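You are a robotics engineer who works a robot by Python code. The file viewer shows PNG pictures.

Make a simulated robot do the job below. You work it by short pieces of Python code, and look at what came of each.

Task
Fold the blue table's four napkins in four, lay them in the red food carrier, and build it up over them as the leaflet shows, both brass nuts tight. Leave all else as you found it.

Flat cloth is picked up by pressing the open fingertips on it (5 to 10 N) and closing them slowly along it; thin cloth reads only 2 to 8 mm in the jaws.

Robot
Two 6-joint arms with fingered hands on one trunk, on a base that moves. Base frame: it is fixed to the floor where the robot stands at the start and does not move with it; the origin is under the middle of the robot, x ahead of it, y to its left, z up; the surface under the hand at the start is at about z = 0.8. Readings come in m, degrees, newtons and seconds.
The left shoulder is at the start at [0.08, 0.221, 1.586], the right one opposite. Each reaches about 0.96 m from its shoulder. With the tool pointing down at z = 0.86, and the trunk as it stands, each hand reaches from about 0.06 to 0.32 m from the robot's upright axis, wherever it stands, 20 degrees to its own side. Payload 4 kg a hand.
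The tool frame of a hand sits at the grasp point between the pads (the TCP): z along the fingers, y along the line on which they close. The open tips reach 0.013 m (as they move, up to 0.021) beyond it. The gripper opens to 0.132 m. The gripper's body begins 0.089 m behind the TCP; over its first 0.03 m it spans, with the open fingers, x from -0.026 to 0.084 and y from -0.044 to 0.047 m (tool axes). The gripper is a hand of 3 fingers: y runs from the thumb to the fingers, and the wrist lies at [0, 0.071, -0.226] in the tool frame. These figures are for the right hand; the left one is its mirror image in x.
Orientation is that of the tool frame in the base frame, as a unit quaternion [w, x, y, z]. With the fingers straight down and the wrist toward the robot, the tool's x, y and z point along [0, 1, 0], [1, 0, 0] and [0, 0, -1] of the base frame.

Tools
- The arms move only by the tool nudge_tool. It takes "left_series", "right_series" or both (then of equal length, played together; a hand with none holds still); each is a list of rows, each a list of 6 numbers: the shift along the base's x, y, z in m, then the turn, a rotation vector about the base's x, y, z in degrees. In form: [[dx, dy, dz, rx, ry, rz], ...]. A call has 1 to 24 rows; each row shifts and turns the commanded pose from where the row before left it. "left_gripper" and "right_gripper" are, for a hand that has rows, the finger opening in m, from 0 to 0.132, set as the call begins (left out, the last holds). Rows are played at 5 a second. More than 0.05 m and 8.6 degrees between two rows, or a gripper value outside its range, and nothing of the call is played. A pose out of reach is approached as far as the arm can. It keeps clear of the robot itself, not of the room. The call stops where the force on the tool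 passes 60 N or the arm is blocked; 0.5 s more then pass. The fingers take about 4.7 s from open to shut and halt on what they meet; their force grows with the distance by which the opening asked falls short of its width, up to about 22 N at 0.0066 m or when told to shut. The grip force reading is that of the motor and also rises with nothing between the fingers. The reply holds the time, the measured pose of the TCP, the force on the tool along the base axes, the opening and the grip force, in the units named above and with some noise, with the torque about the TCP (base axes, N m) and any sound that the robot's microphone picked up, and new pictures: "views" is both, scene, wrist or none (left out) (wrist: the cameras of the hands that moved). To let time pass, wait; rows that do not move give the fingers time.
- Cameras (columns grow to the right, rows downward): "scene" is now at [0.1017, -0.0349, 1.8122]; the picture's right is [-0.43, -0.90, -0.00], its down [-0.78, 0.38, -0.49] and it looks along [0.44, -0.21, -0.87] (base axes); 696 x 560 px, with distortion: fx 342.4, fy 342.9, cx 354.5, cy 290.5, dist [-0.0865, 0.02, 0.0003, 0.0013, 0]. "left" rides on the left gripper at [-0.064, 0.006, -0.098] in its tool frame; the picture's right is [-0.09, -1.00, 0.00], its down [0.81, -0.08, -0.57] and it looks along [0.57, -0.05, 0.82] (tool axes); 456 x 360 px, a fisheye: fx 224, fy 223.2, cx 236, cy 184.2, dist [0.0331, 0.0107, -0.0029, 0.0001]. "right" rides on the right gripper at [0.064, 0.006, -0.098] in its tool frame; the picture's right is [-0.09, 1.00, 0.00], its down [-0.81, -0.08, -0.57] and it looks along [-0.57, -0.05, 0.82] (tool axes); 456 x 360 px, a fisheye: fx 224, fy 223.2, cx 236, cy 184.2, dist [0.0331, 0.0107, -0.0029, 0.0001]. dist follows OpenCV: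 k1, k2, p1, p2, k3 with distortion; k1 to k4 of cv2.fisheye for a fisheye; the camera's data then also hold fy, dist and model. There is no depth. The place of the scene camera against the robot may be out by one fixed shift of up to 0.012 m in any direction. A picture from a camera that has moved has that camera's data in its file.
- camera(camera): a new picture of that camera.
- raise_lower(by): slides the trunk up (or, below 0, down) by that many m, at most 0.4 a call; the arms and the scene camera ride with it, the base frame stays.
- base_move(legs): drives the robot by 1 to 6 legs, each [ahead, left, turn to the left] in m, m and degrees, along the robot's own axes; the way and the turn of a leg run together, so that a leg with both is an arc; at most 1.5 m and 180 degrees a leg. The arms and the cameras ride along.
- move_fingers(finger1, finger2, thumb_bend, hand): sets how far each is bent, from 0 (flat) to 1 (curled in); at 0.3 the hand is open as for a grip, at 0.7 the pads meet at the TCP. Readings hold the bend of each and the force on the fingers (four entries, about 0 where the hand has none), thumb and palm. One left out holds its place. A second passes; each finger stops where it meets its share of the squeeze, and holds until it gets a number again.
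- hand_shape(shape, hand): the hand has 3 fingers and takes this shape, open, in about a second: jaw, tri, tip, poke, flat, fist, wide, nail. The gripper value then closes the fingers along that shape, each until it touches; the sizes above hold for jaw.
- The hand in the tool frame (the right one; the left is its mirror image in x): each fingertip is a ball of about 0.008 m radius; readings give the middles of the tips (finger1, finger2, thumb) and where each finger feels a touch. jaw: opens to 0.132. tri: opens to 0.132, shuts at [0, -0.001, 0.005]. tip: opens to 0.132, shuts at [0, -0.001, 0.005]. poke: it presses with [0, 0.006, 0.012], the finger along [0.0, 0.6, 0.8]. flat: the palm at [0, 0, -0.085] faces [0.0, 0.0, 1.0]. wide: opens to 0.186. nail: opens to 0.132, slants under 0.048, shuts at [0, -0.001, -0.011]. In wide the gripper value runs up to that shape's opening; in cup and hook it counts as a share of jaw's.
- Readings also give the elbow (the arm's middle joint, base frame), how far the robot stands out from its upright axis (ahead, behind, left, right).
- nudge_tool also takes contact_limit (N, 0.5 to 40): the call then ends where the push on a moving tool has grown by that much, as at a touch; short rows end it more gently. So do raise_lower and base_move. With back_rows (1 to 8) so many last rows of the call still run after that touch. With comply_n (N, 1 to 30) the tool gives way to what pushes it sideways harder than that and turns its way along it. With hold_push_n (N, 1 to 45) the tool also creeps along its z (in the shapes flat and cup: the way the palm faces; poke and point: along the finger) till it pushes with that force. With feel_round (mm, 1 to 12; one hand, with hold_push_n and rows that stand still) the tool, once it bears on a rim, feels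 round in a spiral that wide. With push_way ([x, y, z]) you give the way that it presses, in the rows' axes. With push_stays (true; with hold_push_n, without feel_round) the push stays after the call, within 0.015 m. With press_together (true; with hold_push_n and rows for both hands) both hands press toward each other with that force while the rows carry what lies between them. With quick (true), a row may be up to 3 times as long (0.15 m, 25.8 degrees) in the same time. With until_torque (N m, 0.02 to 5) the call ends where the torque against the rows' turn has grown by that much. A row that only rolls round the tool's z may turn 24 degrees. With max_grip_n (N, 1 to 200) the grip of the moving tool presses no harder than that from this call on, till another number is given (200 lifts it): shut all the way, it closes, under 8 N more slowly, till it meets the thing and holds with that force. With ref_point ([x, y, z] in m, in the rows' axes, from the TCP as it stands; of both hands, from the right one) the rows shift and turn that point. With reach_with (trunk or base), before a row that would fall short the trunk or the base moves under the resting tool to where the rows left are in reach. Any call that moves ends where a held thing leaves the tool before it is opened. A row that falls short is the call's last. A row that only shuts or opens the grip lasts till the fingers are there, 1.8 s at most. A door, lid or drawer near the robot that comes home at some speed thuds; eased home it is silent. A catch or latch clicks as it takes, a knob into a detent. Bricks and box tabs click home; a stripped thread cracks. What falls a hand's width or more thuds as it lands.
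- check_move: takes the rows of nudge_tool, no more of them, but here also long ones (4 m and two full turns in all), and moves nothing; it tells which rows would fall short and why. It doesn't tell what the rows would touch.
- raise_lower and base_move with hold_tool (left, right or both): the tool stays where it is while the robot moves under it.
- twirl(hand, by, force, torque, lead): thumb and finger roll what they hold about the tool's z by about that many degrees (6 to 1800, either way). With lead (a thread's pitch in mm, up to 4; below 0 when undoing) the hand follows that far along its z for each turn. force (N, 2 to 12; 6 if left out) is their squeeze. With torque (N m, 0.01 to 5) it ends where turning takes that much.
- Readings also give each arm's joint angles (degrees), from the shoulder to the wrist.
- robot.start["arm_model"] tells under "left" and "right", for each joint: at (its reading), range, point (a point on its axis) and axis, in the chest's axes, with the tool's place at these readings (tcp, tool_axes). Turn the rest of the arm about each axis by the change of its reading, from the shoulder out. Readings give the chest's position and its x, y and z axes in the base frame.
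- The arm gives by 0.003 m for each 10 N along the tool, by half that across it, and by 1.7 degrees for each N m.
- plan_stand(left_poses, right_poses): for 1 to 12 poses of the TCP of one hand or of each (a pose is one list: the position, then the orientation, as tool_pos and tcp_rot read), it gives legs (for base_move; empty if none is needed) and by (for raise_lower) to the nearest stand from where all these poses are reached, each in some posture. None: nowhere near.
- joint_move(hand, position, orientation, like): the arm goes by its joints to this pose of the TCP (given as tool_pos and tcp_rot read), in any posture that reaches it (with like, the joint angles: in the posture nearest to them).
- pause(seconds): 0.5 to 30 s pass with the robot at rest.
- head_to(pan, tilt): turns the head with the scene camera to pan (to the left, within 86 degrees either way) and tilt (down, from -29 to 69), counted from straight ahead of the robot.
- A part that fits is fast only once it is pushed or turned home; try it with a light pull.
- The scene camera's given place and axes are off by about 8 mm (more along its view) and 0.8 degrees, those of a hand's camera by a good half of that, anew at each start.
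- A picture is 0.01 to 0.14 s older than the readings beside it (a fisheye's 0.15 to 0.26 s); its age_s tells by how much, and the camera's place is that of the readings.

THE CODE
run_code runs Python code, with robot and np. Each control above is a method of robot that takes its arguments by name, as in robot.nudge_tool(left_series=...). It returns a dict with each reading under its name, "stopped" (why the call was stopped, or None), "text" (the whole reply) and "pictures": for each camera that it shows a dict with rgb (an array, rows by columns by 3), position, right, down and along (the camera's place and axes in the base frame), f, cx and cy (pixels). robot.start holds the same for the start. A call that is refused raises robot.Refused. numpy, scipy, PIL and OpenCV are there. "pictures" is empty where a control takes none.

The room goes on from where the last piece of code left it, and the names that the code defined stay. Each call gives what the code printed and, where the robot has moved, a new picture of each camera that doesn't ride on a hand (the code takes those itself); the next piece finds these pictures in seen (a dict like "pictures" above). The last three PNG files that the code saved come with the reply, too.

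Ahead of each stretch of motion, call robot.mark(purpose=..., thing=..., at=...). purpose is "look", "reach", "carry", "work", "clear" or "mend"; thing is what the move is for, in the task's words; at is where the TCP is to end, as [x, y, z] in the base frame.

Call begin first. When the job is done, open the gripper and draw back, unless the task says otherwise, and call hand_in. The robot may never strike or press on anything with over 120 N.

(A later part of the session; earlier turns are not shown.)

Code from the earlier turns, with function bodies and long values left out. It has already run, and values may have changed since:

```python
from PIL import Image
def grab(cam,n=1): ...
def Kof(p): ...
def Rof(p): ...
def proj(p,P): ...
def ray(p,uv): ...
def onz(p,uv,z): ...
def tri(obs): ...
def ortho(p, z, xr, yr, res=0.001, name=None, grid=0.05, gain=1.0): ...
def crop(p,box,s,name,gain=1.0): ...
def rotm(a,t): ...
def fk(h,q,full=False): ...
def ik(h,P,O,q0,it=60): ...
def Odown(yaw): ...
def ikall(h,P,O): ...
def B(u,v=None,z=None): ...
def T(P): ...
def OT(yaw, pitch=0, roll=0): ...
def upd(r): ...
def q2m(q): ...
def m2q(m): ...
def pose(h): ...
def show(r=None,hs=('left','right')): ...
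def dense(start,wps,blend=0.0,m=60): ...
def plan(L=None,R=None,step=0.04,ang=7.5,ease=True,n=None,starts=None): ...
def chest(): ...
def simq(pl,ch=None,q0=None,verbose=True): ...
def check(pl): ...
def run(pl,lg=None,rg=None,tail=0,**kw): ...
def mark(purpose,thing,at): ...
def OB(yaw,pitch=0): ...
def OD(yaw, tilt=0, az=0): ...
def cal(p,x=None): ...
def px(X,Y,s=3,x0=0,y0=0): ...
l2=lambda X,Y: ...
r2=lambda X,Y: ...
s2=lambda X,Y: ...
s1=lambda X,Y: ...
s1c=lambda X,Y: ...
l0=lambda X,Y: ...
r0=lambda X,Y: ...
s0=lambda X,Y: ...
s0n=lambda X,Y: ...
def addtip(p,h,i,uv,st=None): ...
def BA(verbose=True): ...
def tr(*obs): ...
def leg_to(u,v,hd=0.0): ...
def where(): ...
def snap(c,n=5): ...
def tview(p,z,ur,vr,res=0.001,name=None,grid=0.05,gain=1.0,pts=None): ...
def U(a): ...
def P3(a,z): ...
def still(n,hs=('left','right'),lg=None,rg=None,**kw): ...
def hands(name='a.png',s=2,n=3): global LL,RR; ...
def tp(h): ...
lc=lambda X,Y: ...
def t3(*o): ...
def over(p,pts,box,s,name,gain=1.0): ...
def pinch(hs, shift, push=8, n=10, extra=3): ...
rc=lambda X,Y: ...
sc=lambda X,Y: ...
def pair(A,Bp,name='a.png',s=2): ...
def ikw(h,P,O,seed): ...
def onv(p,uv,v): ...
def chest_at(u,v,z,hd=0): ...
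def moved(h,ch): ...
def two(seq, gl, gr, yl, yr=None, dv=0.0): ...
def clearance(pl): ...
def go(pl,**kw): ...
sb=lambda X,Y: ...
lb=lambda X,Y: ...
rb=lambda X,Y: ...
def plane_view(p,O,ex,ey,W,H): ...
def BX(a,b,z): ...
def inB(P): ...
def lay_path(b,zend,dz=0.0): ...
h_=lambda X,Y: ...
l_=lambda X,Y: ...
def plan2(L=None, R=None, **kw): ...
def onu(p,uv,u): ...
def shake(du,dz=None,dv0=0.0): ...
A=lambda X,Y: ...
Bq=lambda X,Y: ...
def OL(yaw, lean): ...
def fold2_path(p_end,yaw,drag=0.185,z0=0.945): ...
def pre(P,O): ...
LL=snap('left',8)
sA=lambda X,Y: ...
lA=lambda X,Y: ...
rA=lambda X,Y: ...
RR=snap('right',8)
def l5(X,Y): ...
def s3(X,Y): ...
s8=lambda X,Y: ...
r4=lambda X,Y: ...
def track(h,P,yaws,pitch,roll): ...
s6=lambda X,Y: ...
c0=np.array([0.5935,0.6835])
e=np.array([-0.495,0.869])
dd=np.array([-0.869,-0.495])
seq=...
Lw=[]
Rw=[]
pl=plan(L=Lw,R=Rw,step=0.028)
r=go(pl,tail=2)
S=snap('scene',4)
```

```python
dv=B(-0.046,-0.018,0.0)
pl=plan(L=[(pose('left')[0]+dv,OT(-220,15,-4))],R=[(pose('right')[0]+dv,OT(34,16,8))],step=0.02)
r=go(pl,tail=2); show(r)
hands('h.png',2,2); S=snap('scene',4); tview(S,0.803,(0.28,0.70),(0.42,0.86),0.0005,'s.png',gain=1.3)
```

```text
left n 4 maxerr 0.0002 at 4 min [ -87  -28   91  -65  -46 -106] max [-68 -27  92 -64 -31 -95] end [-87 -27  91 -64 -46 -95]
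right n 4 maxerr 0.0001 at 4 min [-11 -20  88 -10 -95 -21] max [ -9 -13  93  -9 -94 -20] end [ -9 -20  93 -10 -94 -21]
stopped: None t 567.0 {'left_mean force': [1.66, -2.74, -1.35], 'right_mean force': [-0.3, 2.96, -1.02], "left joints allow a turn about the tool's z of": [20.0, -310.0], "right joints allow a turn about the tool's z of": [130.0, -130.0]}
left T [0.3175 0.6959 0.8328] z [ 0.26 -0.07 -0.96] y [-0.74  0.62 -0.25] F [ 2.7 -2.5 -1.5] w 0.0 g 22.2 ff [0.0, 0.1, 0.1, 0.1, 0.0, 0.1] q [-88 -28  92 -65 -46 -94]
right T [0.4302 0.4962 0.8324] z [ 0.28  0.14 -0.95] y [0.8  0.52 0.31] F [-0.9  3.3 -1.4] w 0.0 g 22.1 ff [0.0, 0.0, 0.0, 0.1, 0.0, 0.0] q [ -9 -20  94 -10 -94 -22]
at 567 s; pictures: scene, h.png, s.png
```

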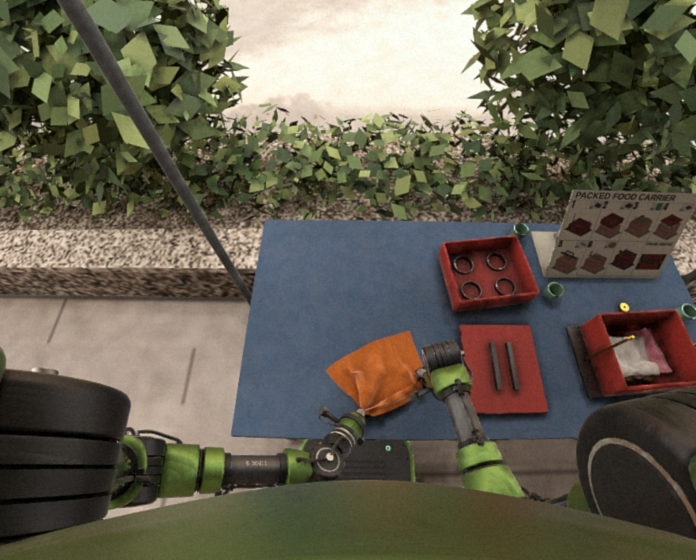

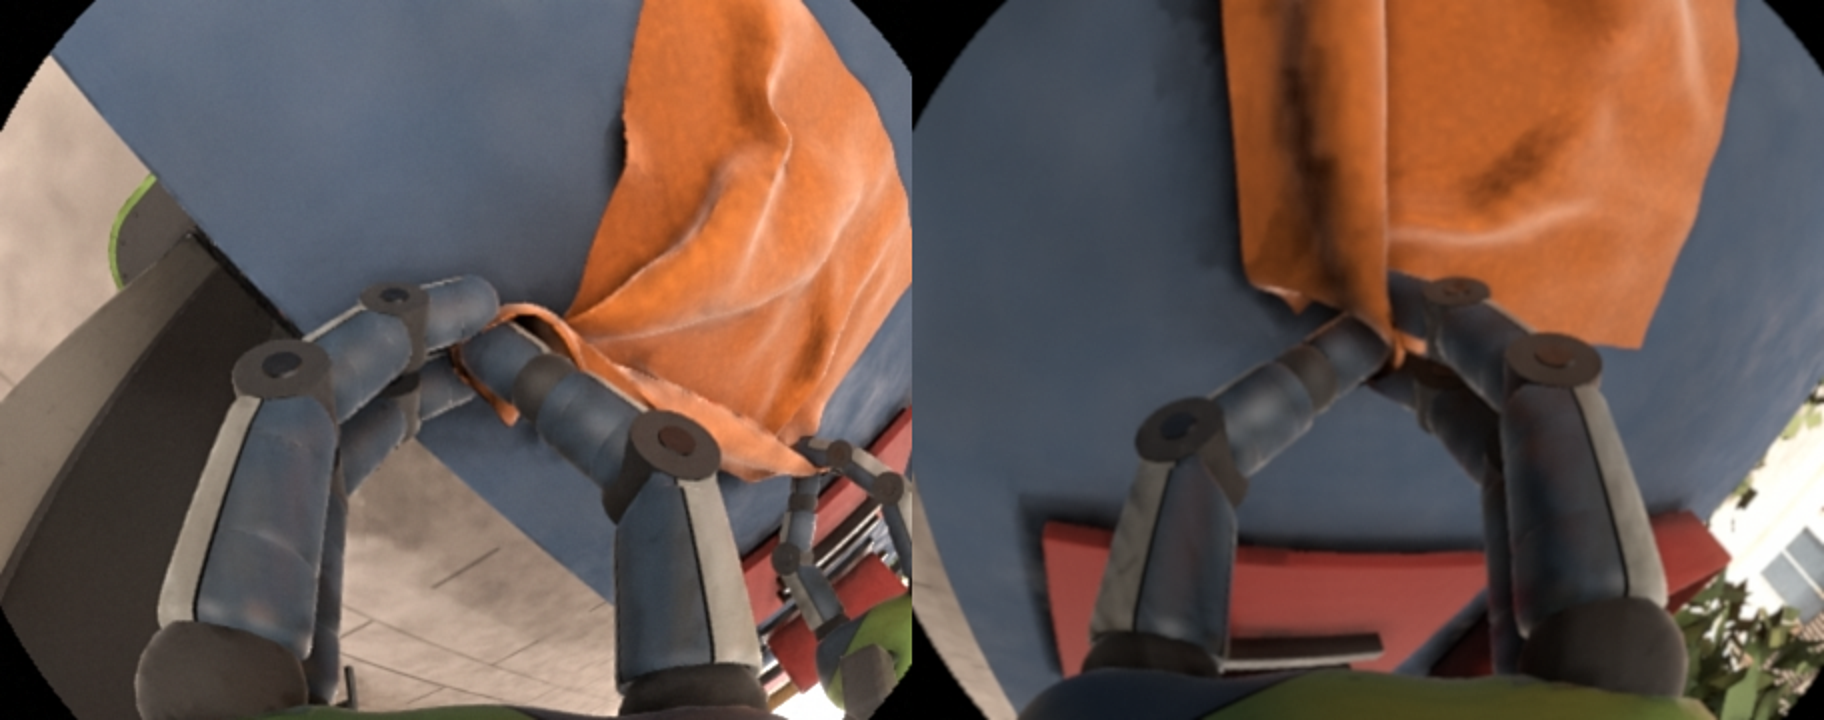

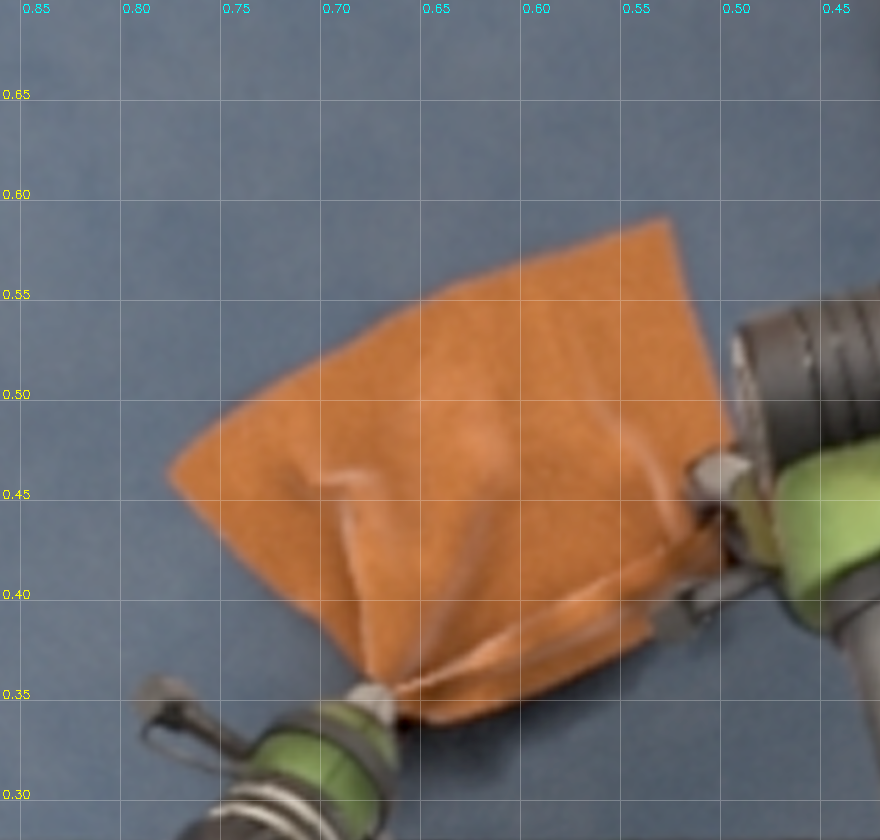

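```python
gL=np.array([0.449,0.737]); gR=np.array([0.547,0.535])
mark('clear','orange napkin: let go of near corners',pose('right')[0]+[0,0,0.06])
r=still(4,lg=0.044,rg=0.044); show(r)
mark('reach','orange napkin, far corners',B(*gR,0.823))
pl=plan(L=[(B(0.322,0.70,0.885),OT(-214,14,-3)),(B(0.38,0.72,0.90),OT(-180,8,0)),(B(*gL,0.875),OT(-142,0,0))],R=[(B(0.432,0.497,0.89),OT(44,14,6)),(B(0.48,0.51,0.905),OT(115,6,2)),(B(*gR,0.875),OT(182,0,0))],ang=8.3)
clearance(pl); r=go(pl); show(r)
hands('h.png',2,2); S=snap('scene',3)
tview(LL,0.803,(0.35,0.55),(0.65,0.85),0.0003,'l.png',grid=0.02); tview(RR,0.803,(0.45,0.65),(0.45,0.65),0.0003,'r.png',grid=0.02)
```

```text
stopped: None t 568.7 {'left_mean force': [1.2, -1.18, -1.34], 'right_mean force': [0.22, 1.6, -1.33], "left joints allow a turn about the tool's z of": [20.0, -310.0], "right joints allow a turn about the tool's z of": [130.0, -130.0]}
left T [0.3173 0.6962 0.8327] z [ 0.26 -0.07 -0.96] y [-0.74  0.62 -0.24] F [ 1.  -0.1 -1.1] w 0.0443 g 0.0 ff [0.0, 0.1, 0.0, 0.1, 0.0, 0.0] q [-88 -28  92 -65 -46 -94]
right T [0.4304 0.496  0.8325] z [ 0.28  0.14 -0.95] y [0.8  0.52 0.31] F [ 0.2  0.9 -1.4] w 0.0437 g 0.2 ff [0.0, 0.1, 0.0, 0.1, 0.0, 0.0] q [ -9 -20  94 -10 -94 -22]
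min axis distance between arms 0.176
left n 20 maxerr 0.0001 at 4 min [ -87  -31   92  -64  -80 -102] max [-48 -12 105 -41 -46 -87] end [-48 -12  93 -41 -80 -87]
right n 20 maxerr 0.0000 at 19 min [ -24  -21   93  -41 -103 -163] max [ -9 -13 104 -10 -42 -22] end [ -13  -13   94  -11  -42 -163]
stopped: None t 573.3 {"left joints allow a turn about the tool's z of": [60.0, -70.0], "right joints allow a turn about the tool's z of": [140.0, 0.0]}
left T [0.4485 0.736  0.8751] z [-0. -0. -1.] y [-0.79 -0.61  0.  ] F [ 0.6  0.2 -0.2] w 0.0443 g 0.1 ff [0.0, 0.1, 0.0, 0.0, 0.0, 0.0] q [-48 -12  93 -40 -80 -88]
right T [0.5476 0.5355 0.8748] z [-0.  0. -1.] y [-1.   -0.03  0.  ] F [-0.9  0.8 -0.3] w 0.0437 g 0.0 ff [0.0, 0.1, 0.0, 0.0, 0.0, 0.0] q [ -14  -13   94  -11  -42 -162]
at 573 s; pictures: scene, h.png, l.png, r.png
```

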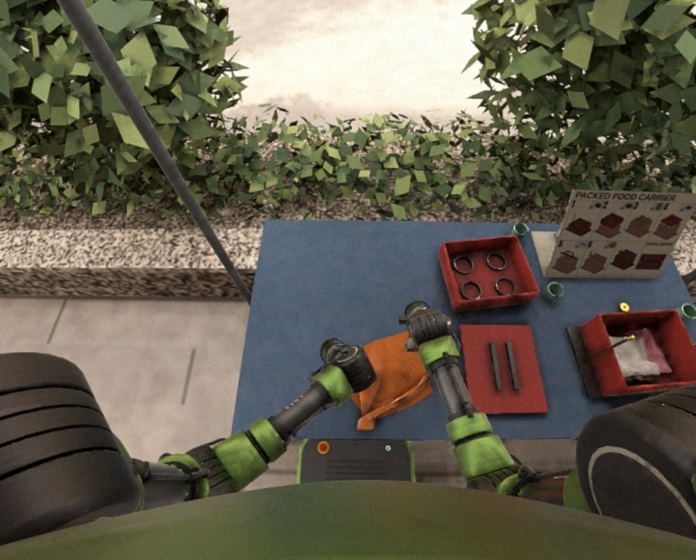

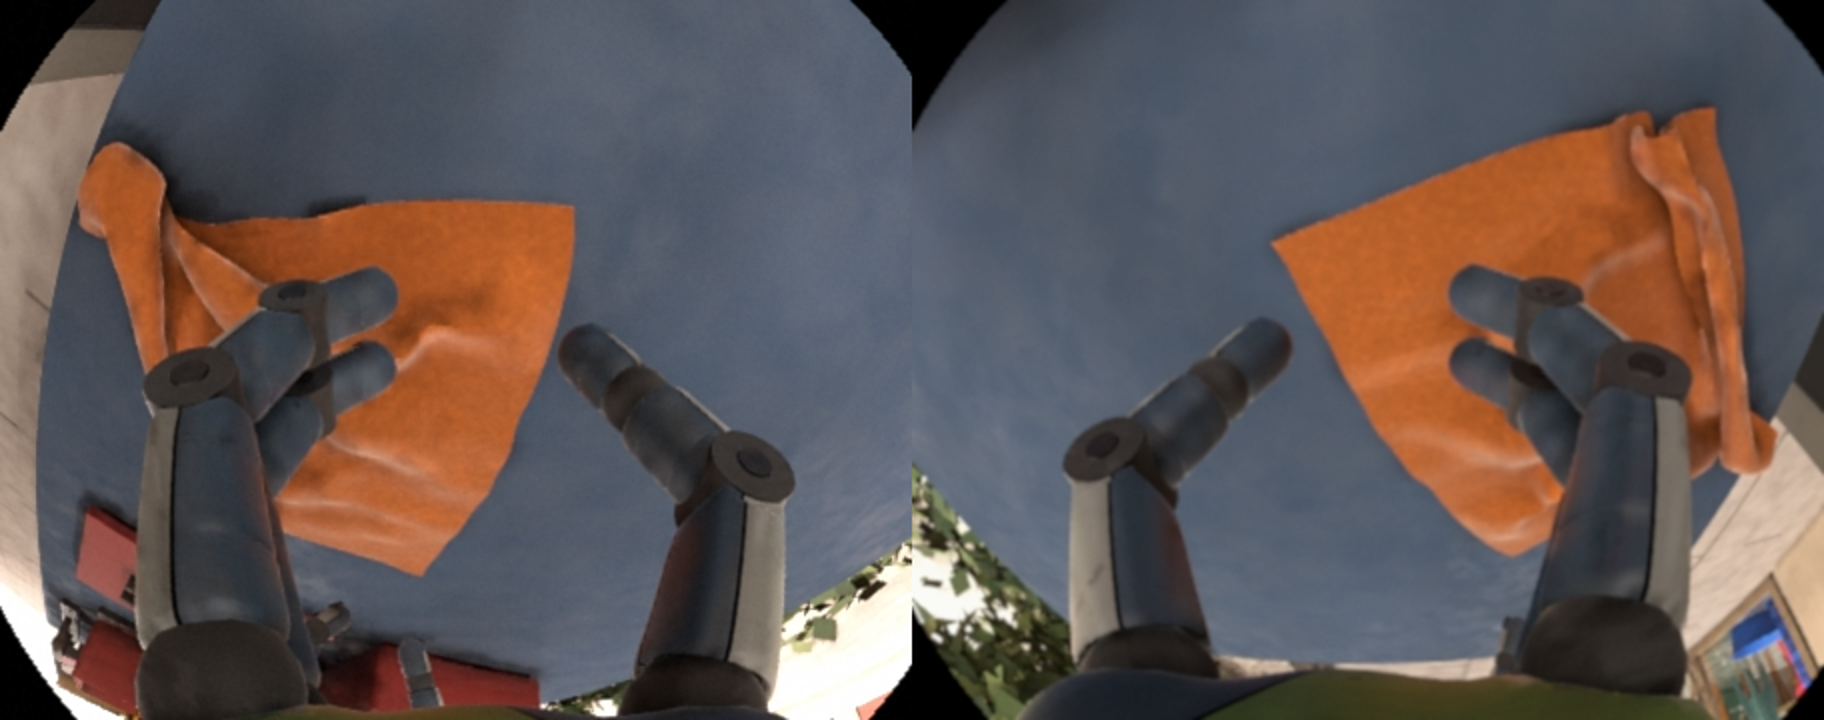

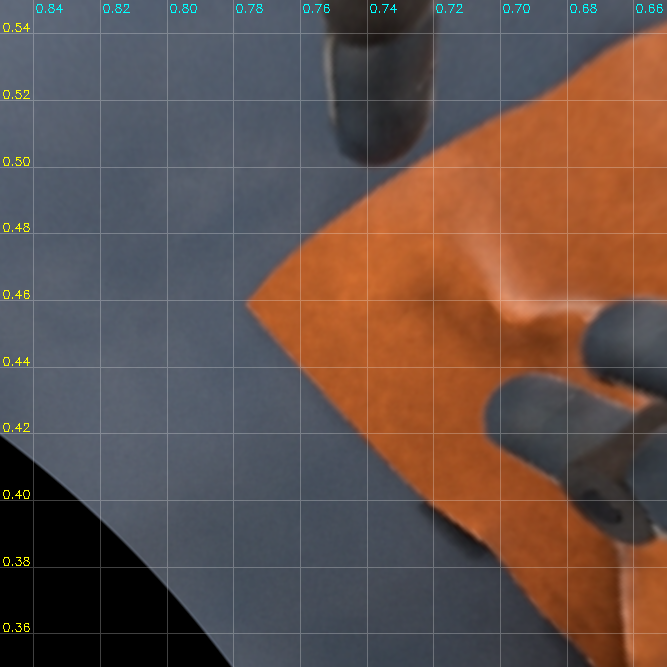

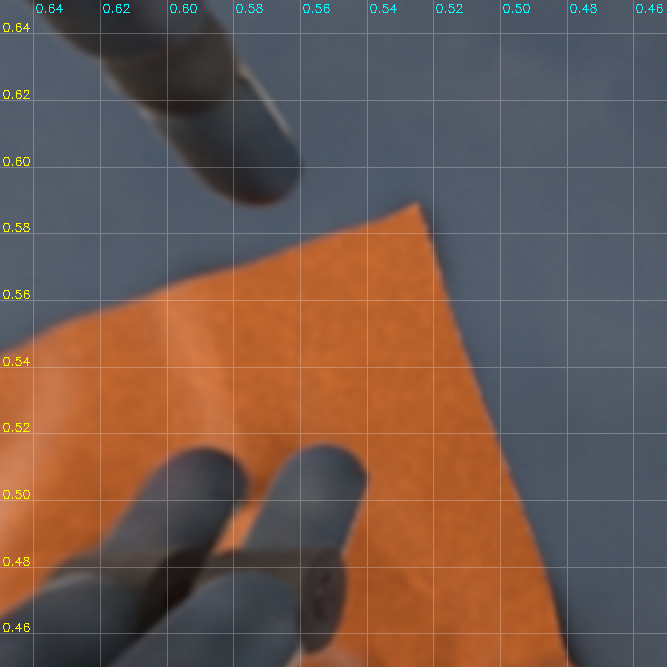

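```python
gL=np.array([0.4455,0.7347]); gR=np.array([0.5465,0.5315]); yL,yR=-139,186
pl=plan(L=[(B(*gL,0.845),OT(yL)),(B(*gL,0.823),OT(yL))],R=[(B(*gR,0.845),OT(yR)),(B(*gR,0.823),OT(yR))],step=0.025)
r=go(pl)
r=still(6,hold_push_n=8); show(r)
mark('work','orange napkin: pinch far corners',B(*gR,0.815))
dirv=lambda y: np.array([np.cos(np.radians(y)),np.sin(np.radians(y))])
r=pinch(('left','right'),[0.005*dirv(yL),0.005*dirv(yR)]); show(r)
hands('h.png',2,2)
```

```text
left n 4 maxerr 0.0002 at 4 min [-49 -12  81 -41 -80 -88] max [-48  -9  93 -40 -76 -79] end [-49  -9  81 -41 -76 -79]
right n 4 maxerr 0.0002 at 4 min [ -13  -13   82  -11  -42 -170] max [ -12  -11   94   -7  -32 -162] end [ -12  -11   82   -7  -32 -169]
stopped: None t 576.5 {'left_mean force': [0.49, 0.36, 5.15], 'right_mean force': [-0.67, 0.33, 4.7], "left joints allow a turn about the tool's z of": [70.0, -270.0], "right joints allow a turn about the tool's z of": [350.0, 0.0]}
left T [0.4454 0.7338 0.8151] z [ 0.  0. -1.] y [-0.76 -0.65  0.  ] F [-0.2  1.  10.6] w 0.0443 g 0.0 ff [0.0, 0.0, 0.0, 0.1, 0.0, 0.0] q [-49  -8  79 -42 -75 -78]
right T [0.5459 0.5313 0.8149] z [ 0.  0. -1.] y [-0.99 -0.11 -0.  ] F [-1.  -0.   8.3] w 0.044 g 0.0 ff [0.1, 0.0, 0.0, 0.1, 0.1, 0.0] q [ -12  -10   80   -7  -30 -170]
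stopped: None t 581.9 {'left_mean force': [1.05, 0.18, 7.68], 'right_mean force': [1.83, 1.02, 8.11], 'right_touch': [None, None, [0.0005, -0.0078, 0.0156]], "left joints allow a turn about the tool's z of": [70.0, -270.0], "right joints allow a turn about the tool's z of": [350.0, 0.0]}
left T [0.4434 0.7317 0.8154] z [ 0.  0. -1.] y [-0.76 -0.66 -0.  ] F [1.  0.5 7.8] w 0.0 g 7.1 ff [0.0, 0.0, 0.0, 0.0, 0.0, 0.1] q [-50  -8  79 -42 -76 -77]
right T [0.5438 0.5319 0.8147] z [ 0.01  0.   -1.  ] y [-0.99 -0.11 -0.01] F [1.4 1.3 8. ] w 0.0 g 7.2 ff [0.0, 0.0, 0.0, 0.0, 1.5, 0.0] q [ -12  -11   81   -8  -30 -169]
at 583 s; pictures: scene, h.png
```

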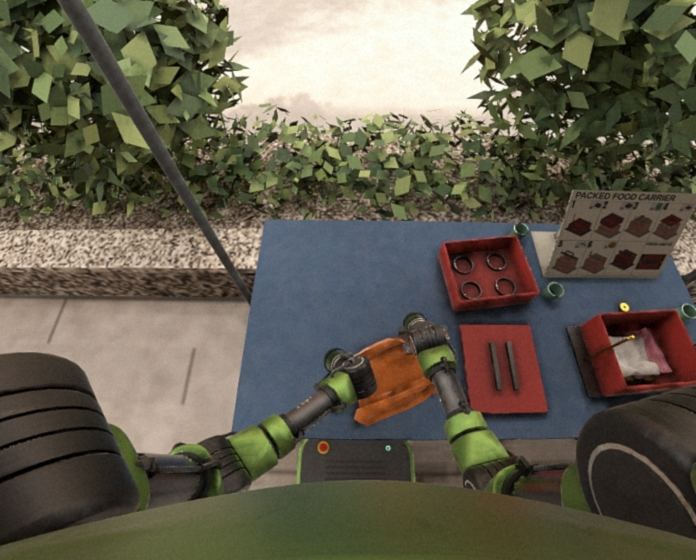

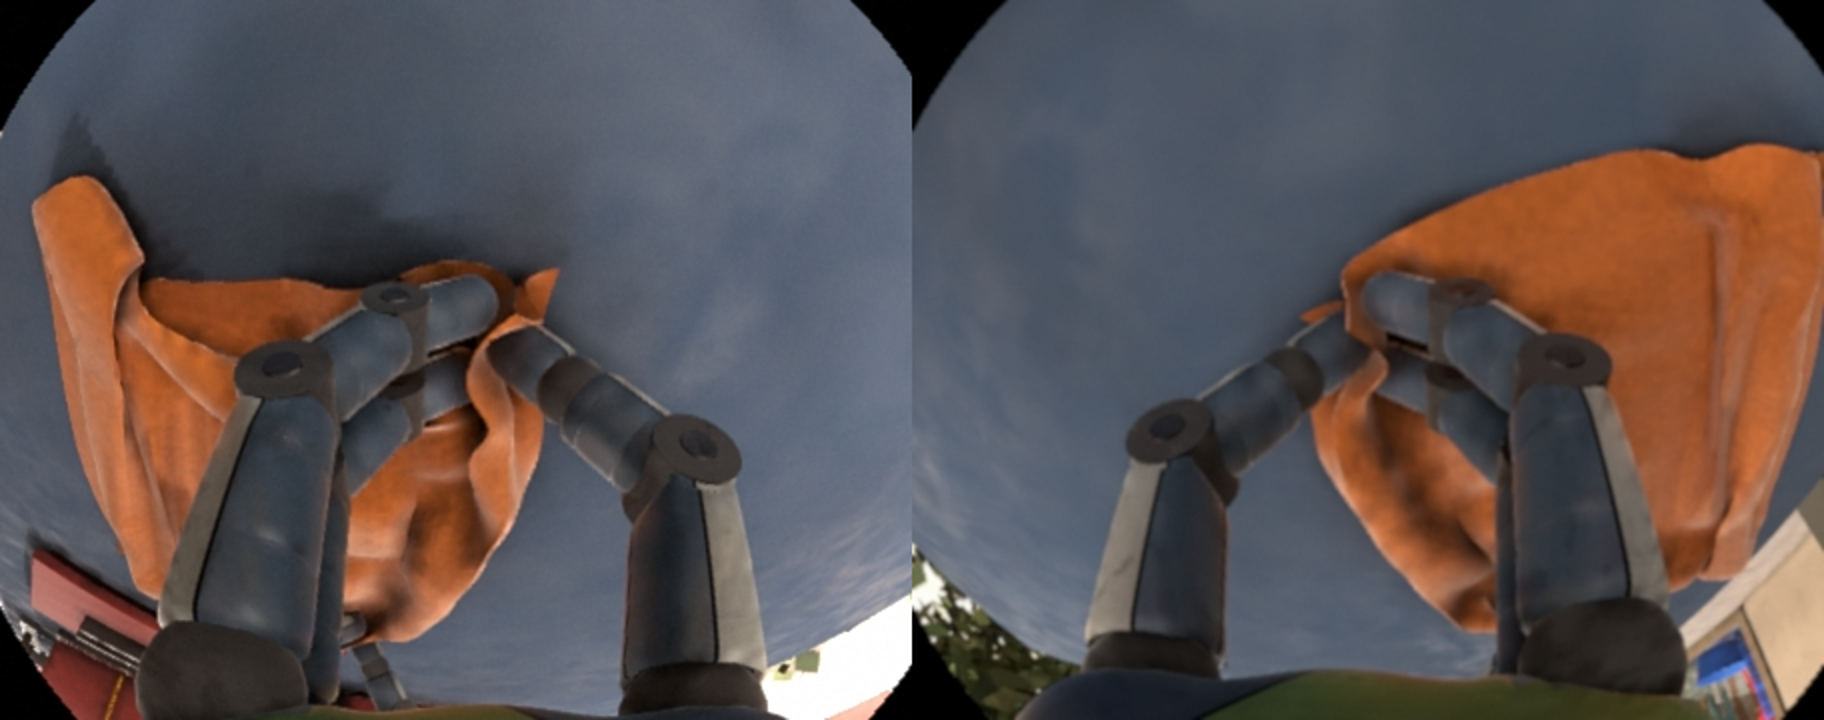

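```python
mark('work','orange napkin: lift by two corners to spread it',B(0.45,0.562,1.08))
pl=plan(L=[(B(0.443,0.734,0.86),OT(-141)),(B(0.445,0.765,0.97),OT(-158)),(B(0.45,0.797,1.085),OT(-176,2))],R=[(B(0.541,0.532,0.86),OT(184)),(B(0.50,0.542,0.97),OT(177)),(B(0.45,0.563,1.085),OT(170,2))])
print(np.linalg.norm(pl['left']['P']-pl['right']['P'],axis=1).round(3))
r=go(pl,tail=3,max_grip_n=200); show(r)
hands('h.png',2,2); S=snap('scene',3); crop(S,(280,280,440,420),7,'s.png',gain=1.4)
```

```text
[0.224 0.224 0.225 0.225 0.227 0.23  0.23  0.23  0.233 0.234]
left n 9 maxerr 0.0000 at 8 min [ -50  -25   79  -42  -80 -145] max [-34  -8 137 -25 -75 -77] end [ -34  -25  137  -25  -79 -145]
right n 9 maxerr 0.0000 at 0 min [ -32  -25   81  -27  -80 -169] max [ -12  -11  138   -7  -30 -141] end [ -32  -25  138  -27  -80 -141]
stopped: None t 585.8 {'left_mean force': [0.43, -0.1, -0.52], 'right_mean force': [-0.15, 0.72, -1.04], "left joints allow a turn about the tool's z of": [20.0, -50.0], "right joints allow a turn about the tool's z of": [50.0, -20.0]}
left T [0.4485 0.7972 1.0817] z [ 0.03 -0.   -1.  ] y [-1.   -0.07 -0.03] F [ 0.7 -0.  -0.6] w 0.0 g 21.9 ff [0.1, 0.0, 0.0, 0.0, 0.0, 0.1] q [ -34  -25  137  -24  -78 -144]
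right T [0.4466 0.5623 1.0815] z [ 0.03 -0.   -1.  ] y [-0.98  0.17 -0.03] F [-0.   1.  -1.4] w 0.0 g 22.1 ff [0.0, 0.1, 0.0, 0.0, 0.1, 0.0] q [ -33  -26  138  -27  -80 -140]
at 587 s; pictures: scene, h.png, s.png
```

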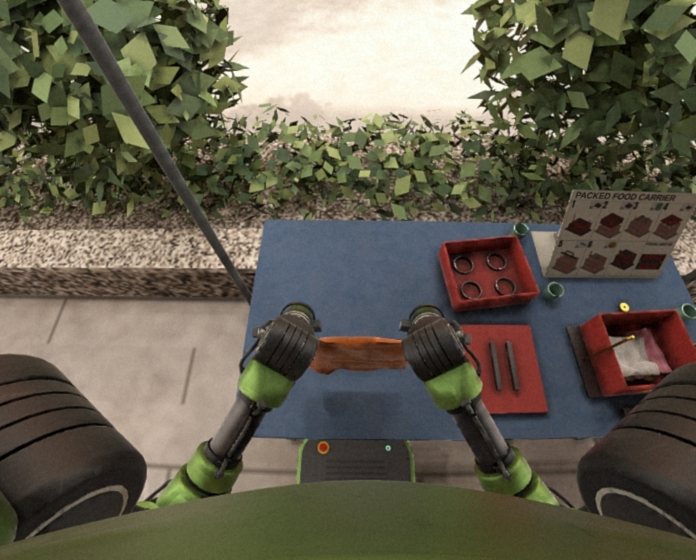

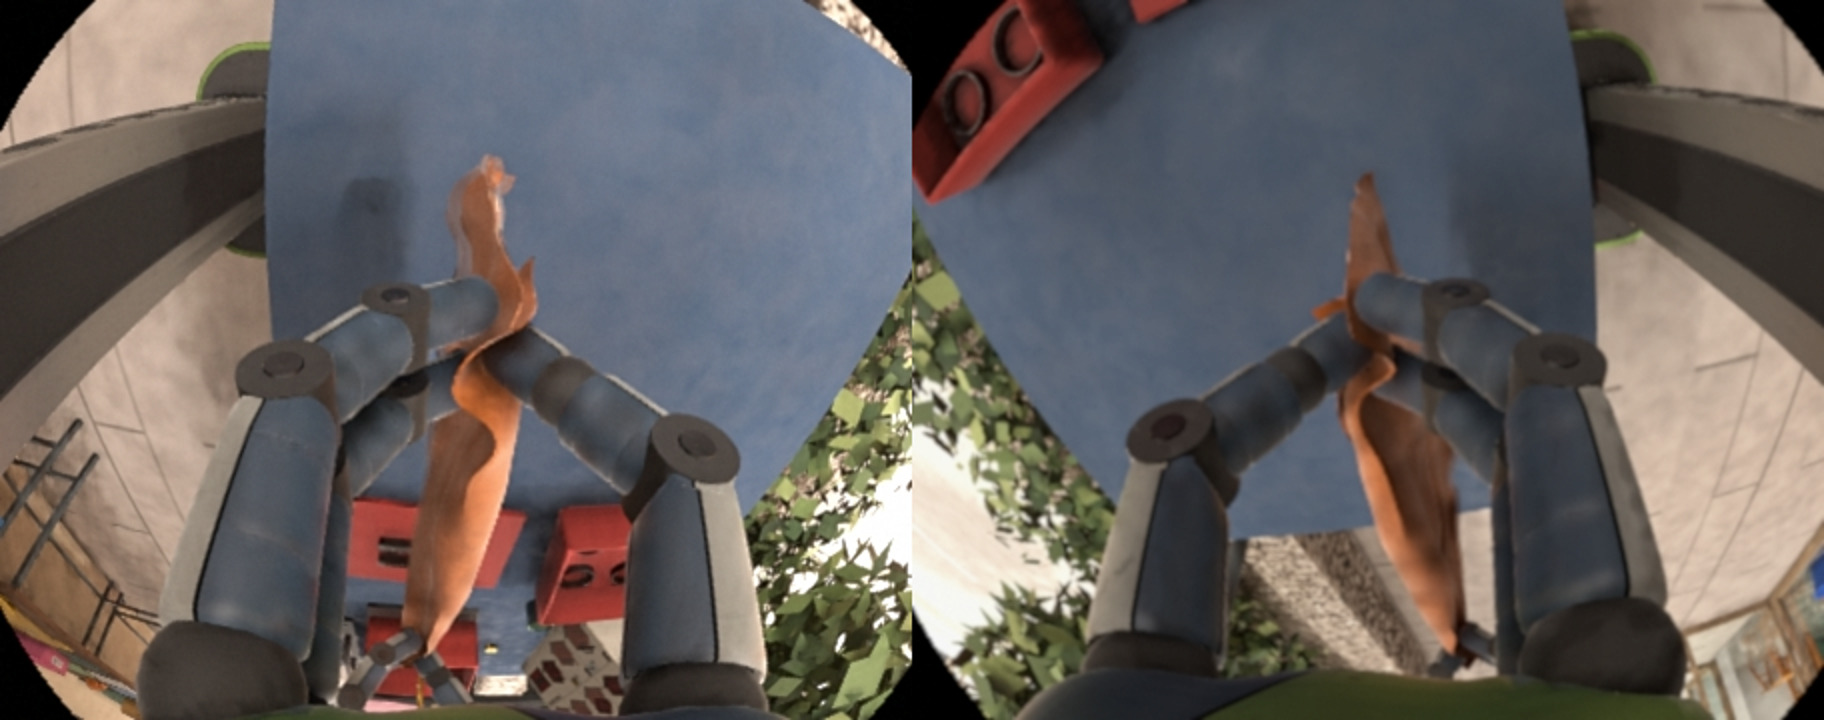

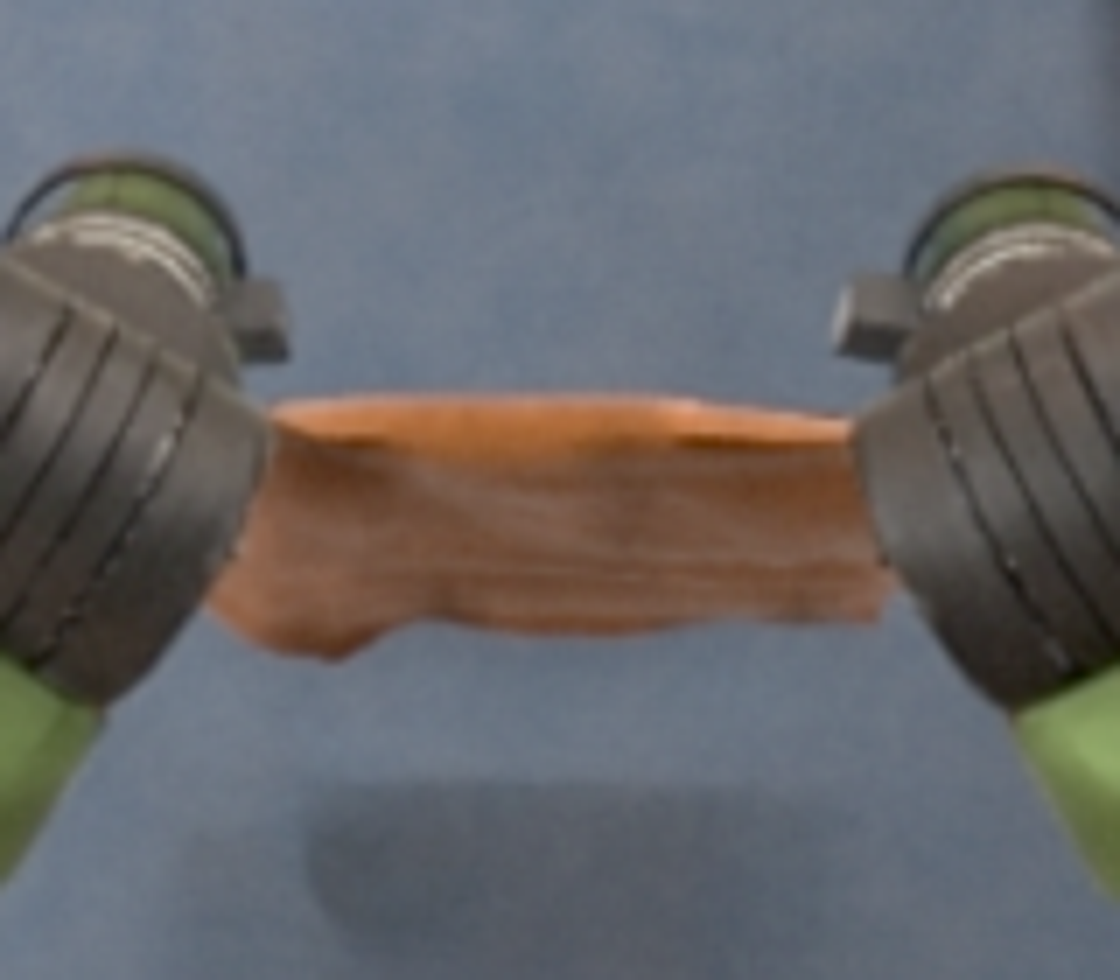

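```python
hands('h.png',2,4); S=snap('scene',4)
a=Image.fromarray(LL['rgb']).crop((205,60,295,180)).resize((720,960),Image.BICUBIC); b=Image.fromarray(RR['rgb']).crop((185,60,275,180)).resize((720,960),Image.BICUBIC)
im=Image.new('RGB',(1440,960)); im.paste(a,(0,0)); im.paste(b,(720,0)); im.save('h.png')
crop(S,(295,325,425,390),9,'s.png',gain=1.5)
```

```text
at 587 s; pictures: h.png, s.png
```

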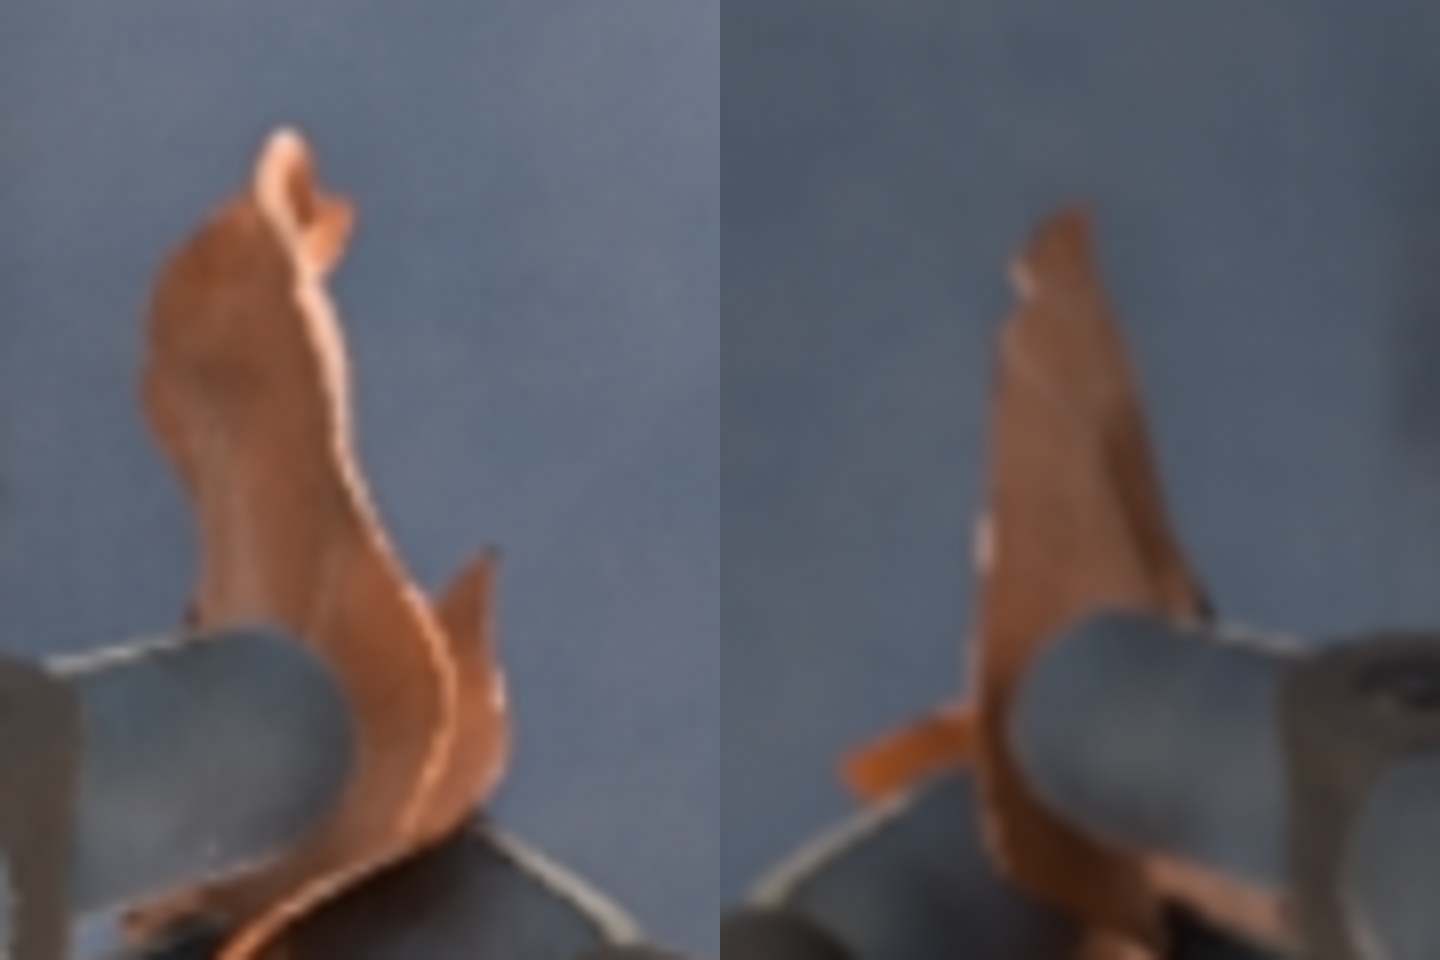

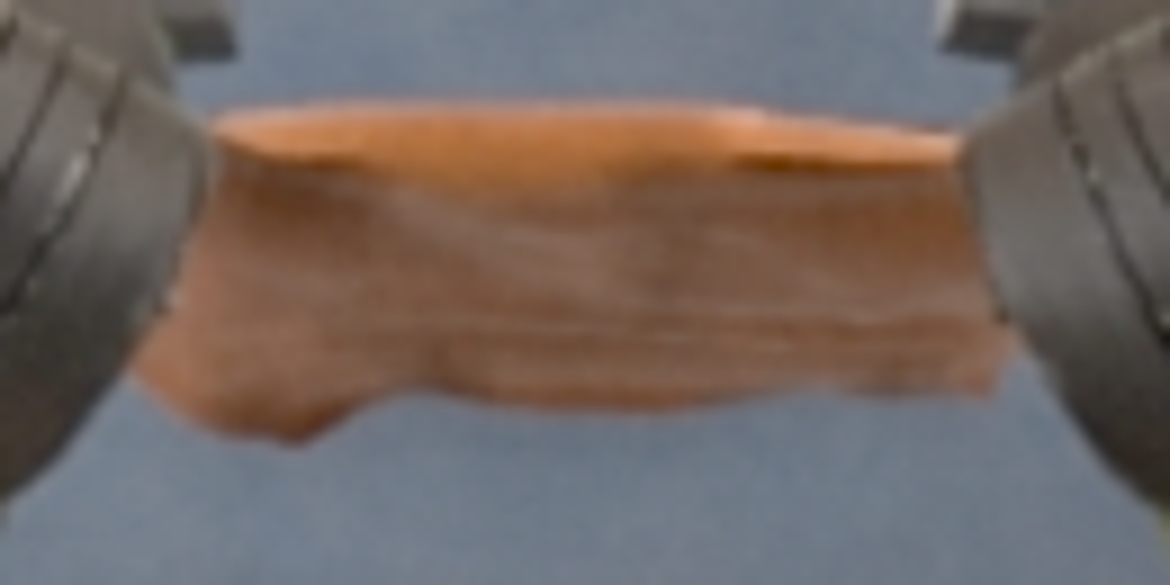

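```python
mark('work','orange napkin: lay it out flat',B(0.70,0.56,0.822))
r=upd(robot.raise_lower(by=-0.035)); 
seq=[(0.475,1.01,-2),(0.535,0.957,-4),(0.605,0.90,-4),(0.67,0.855,-3),(0.712,0.836,0),(0.705,0.822,0)]
pl=plan(**two(seq,(0,0.7995),(0,0.5605),-177,171),step=0.03)
r=go(pl,tail=2); show(r)
hands('h.png',2,2); S=snap('scene',3); tview(S,0.803,(0.35,0.80),(0.46,0.90),0.0005,'s.png',gain=1.3)
```

```text
left n 13 maxerr 0.0000 at 12 min [ -34  -25   59  -25  -78 -156] max [ -14   15  137  -14  -37 -145] end [ -15   15   59  -19  -37 -151]
right n 13 maxerr 0.0000 at 12 min [ -32  -26   60  -27  -80 -150] max [ -13   14  138  -18  -39 -140] end [ -13   14   60  -23  -39 -144]
stopped: None t 591.8 {'left_mean force': [0.68, -0.46, 0.24], 'right_mean force': [-0.01, 0.5, -0.63], "left joints allow a turn about the tool's z of": [10.0, -80.0], "right joints allow a turn about the tool's z of": [80.0, -10.0]}
left T [0.7055 0.7992 0.8205] z [ 0.  0. -1.] y [-1.   -0.05 -0.  ] F [1.  0.2 0.1] w 0.0 g 21.9 ff [0.0, 0.0, 0.0, 0.0, 0.0, 0.1] q [ -15   14   60  -19  -37 -151]
right T [0.7048 0.5608 0.8208] z [-0.01  0.   -1.  ] y [-0.99  0.16  0.01] F [-1.3  0.1  0.1] w 0.0 g 22.2 ff [0.0, 0.1, 0.0, 0.1, 0.0, 0.0] q [ -14   14   60  -23  -39 -144]
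at 592 s; pictures: scene, h.png, s.png
```

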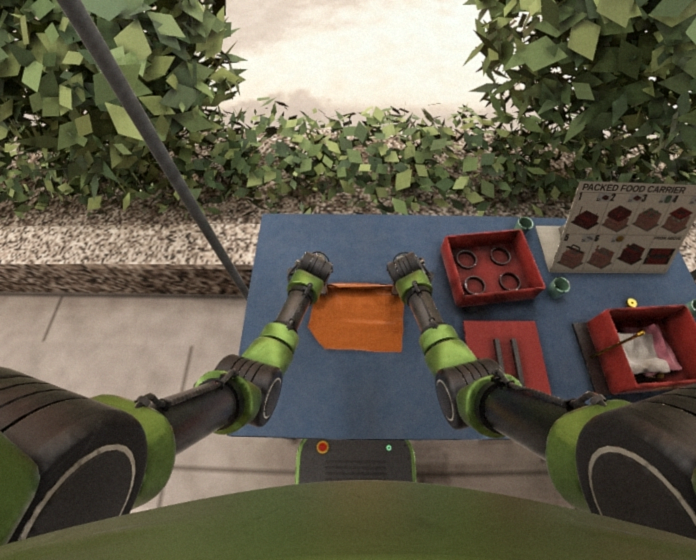

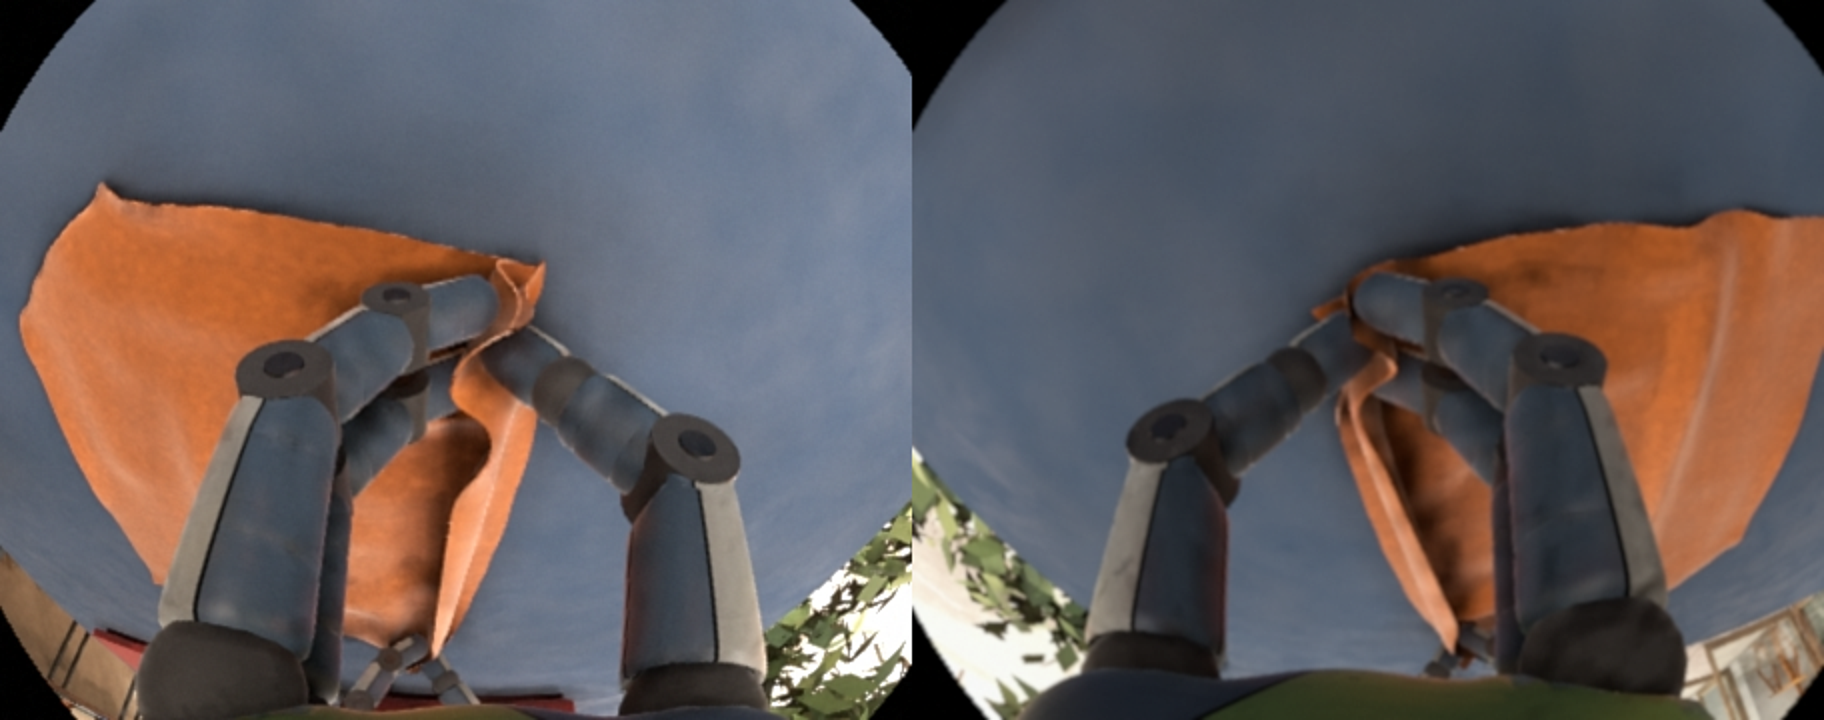

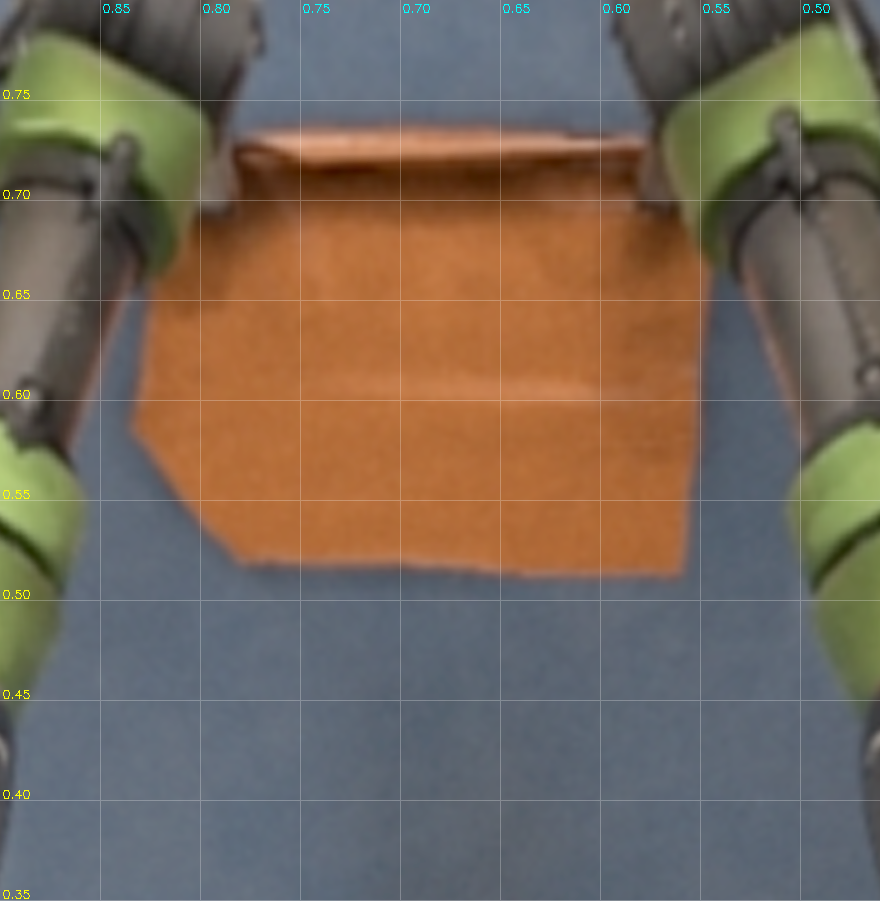

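```python
mark('work','orange napkin: draw it out to unroll its near edge',B(0.79,0.56,0.83))
pl=plan(**two([(0.735,0.832,2)],(0,0.7995),(0,0.5605),-177,171),step=0.015)
r=go(pl)
r=upd(robot.base_move(legs=[leg_to(0.175,0.682,0.4)])); show(r); where()
hands('h.png',2,2); S=snap('scene',3); tview(S,0.803,(0.42,0.85),(0.46,0.90),0.0005,'s.png',gain=1.3)
```

```text
left n 4 maxerr 0.0001 at 3 min [ -15   15   56  -20  -36 -151] max [ -14   18   59  -19  -35 -151] end [ -14   18   56  -20  -35 -151]
right n 4 maxerr 0.0001 at 3 min [ -13   14   56  -24  -39 -144] max [ -13   18   60  -23  -37 -143] end [ -13   18   56  -24  -37 -143]
stopped: None t 594.9 {}
left T [0.7851 0.8002 0.833 ] z [ 0.03  0.   -1.  ] y [-1.   -0.05 -0.03] F [ 1.2 -0.4 -0.4] w 0.0 g 22.4 ff [0.1, 0.0, 0.1, 0.0, 0.1, 0.0] q [ -14   18   56  -20  -35 -151]
right T [0.7851 0.5609 0.8327] z [ 0.04  0.   -1.  ] y [-0.99  0.16 -0.03] F [-0.4  1.2 -0.9] w 0.0 g 21.7 ff [0.0, 0.0, 0.1, 0.0, 0.0, 0.1] q [ -13   17   57  -24  -37 -143]
base [0.1763 0.6848] hd 0.2 chest z 1.532
at 595 s; pictures: scene, h.png, s.png
```

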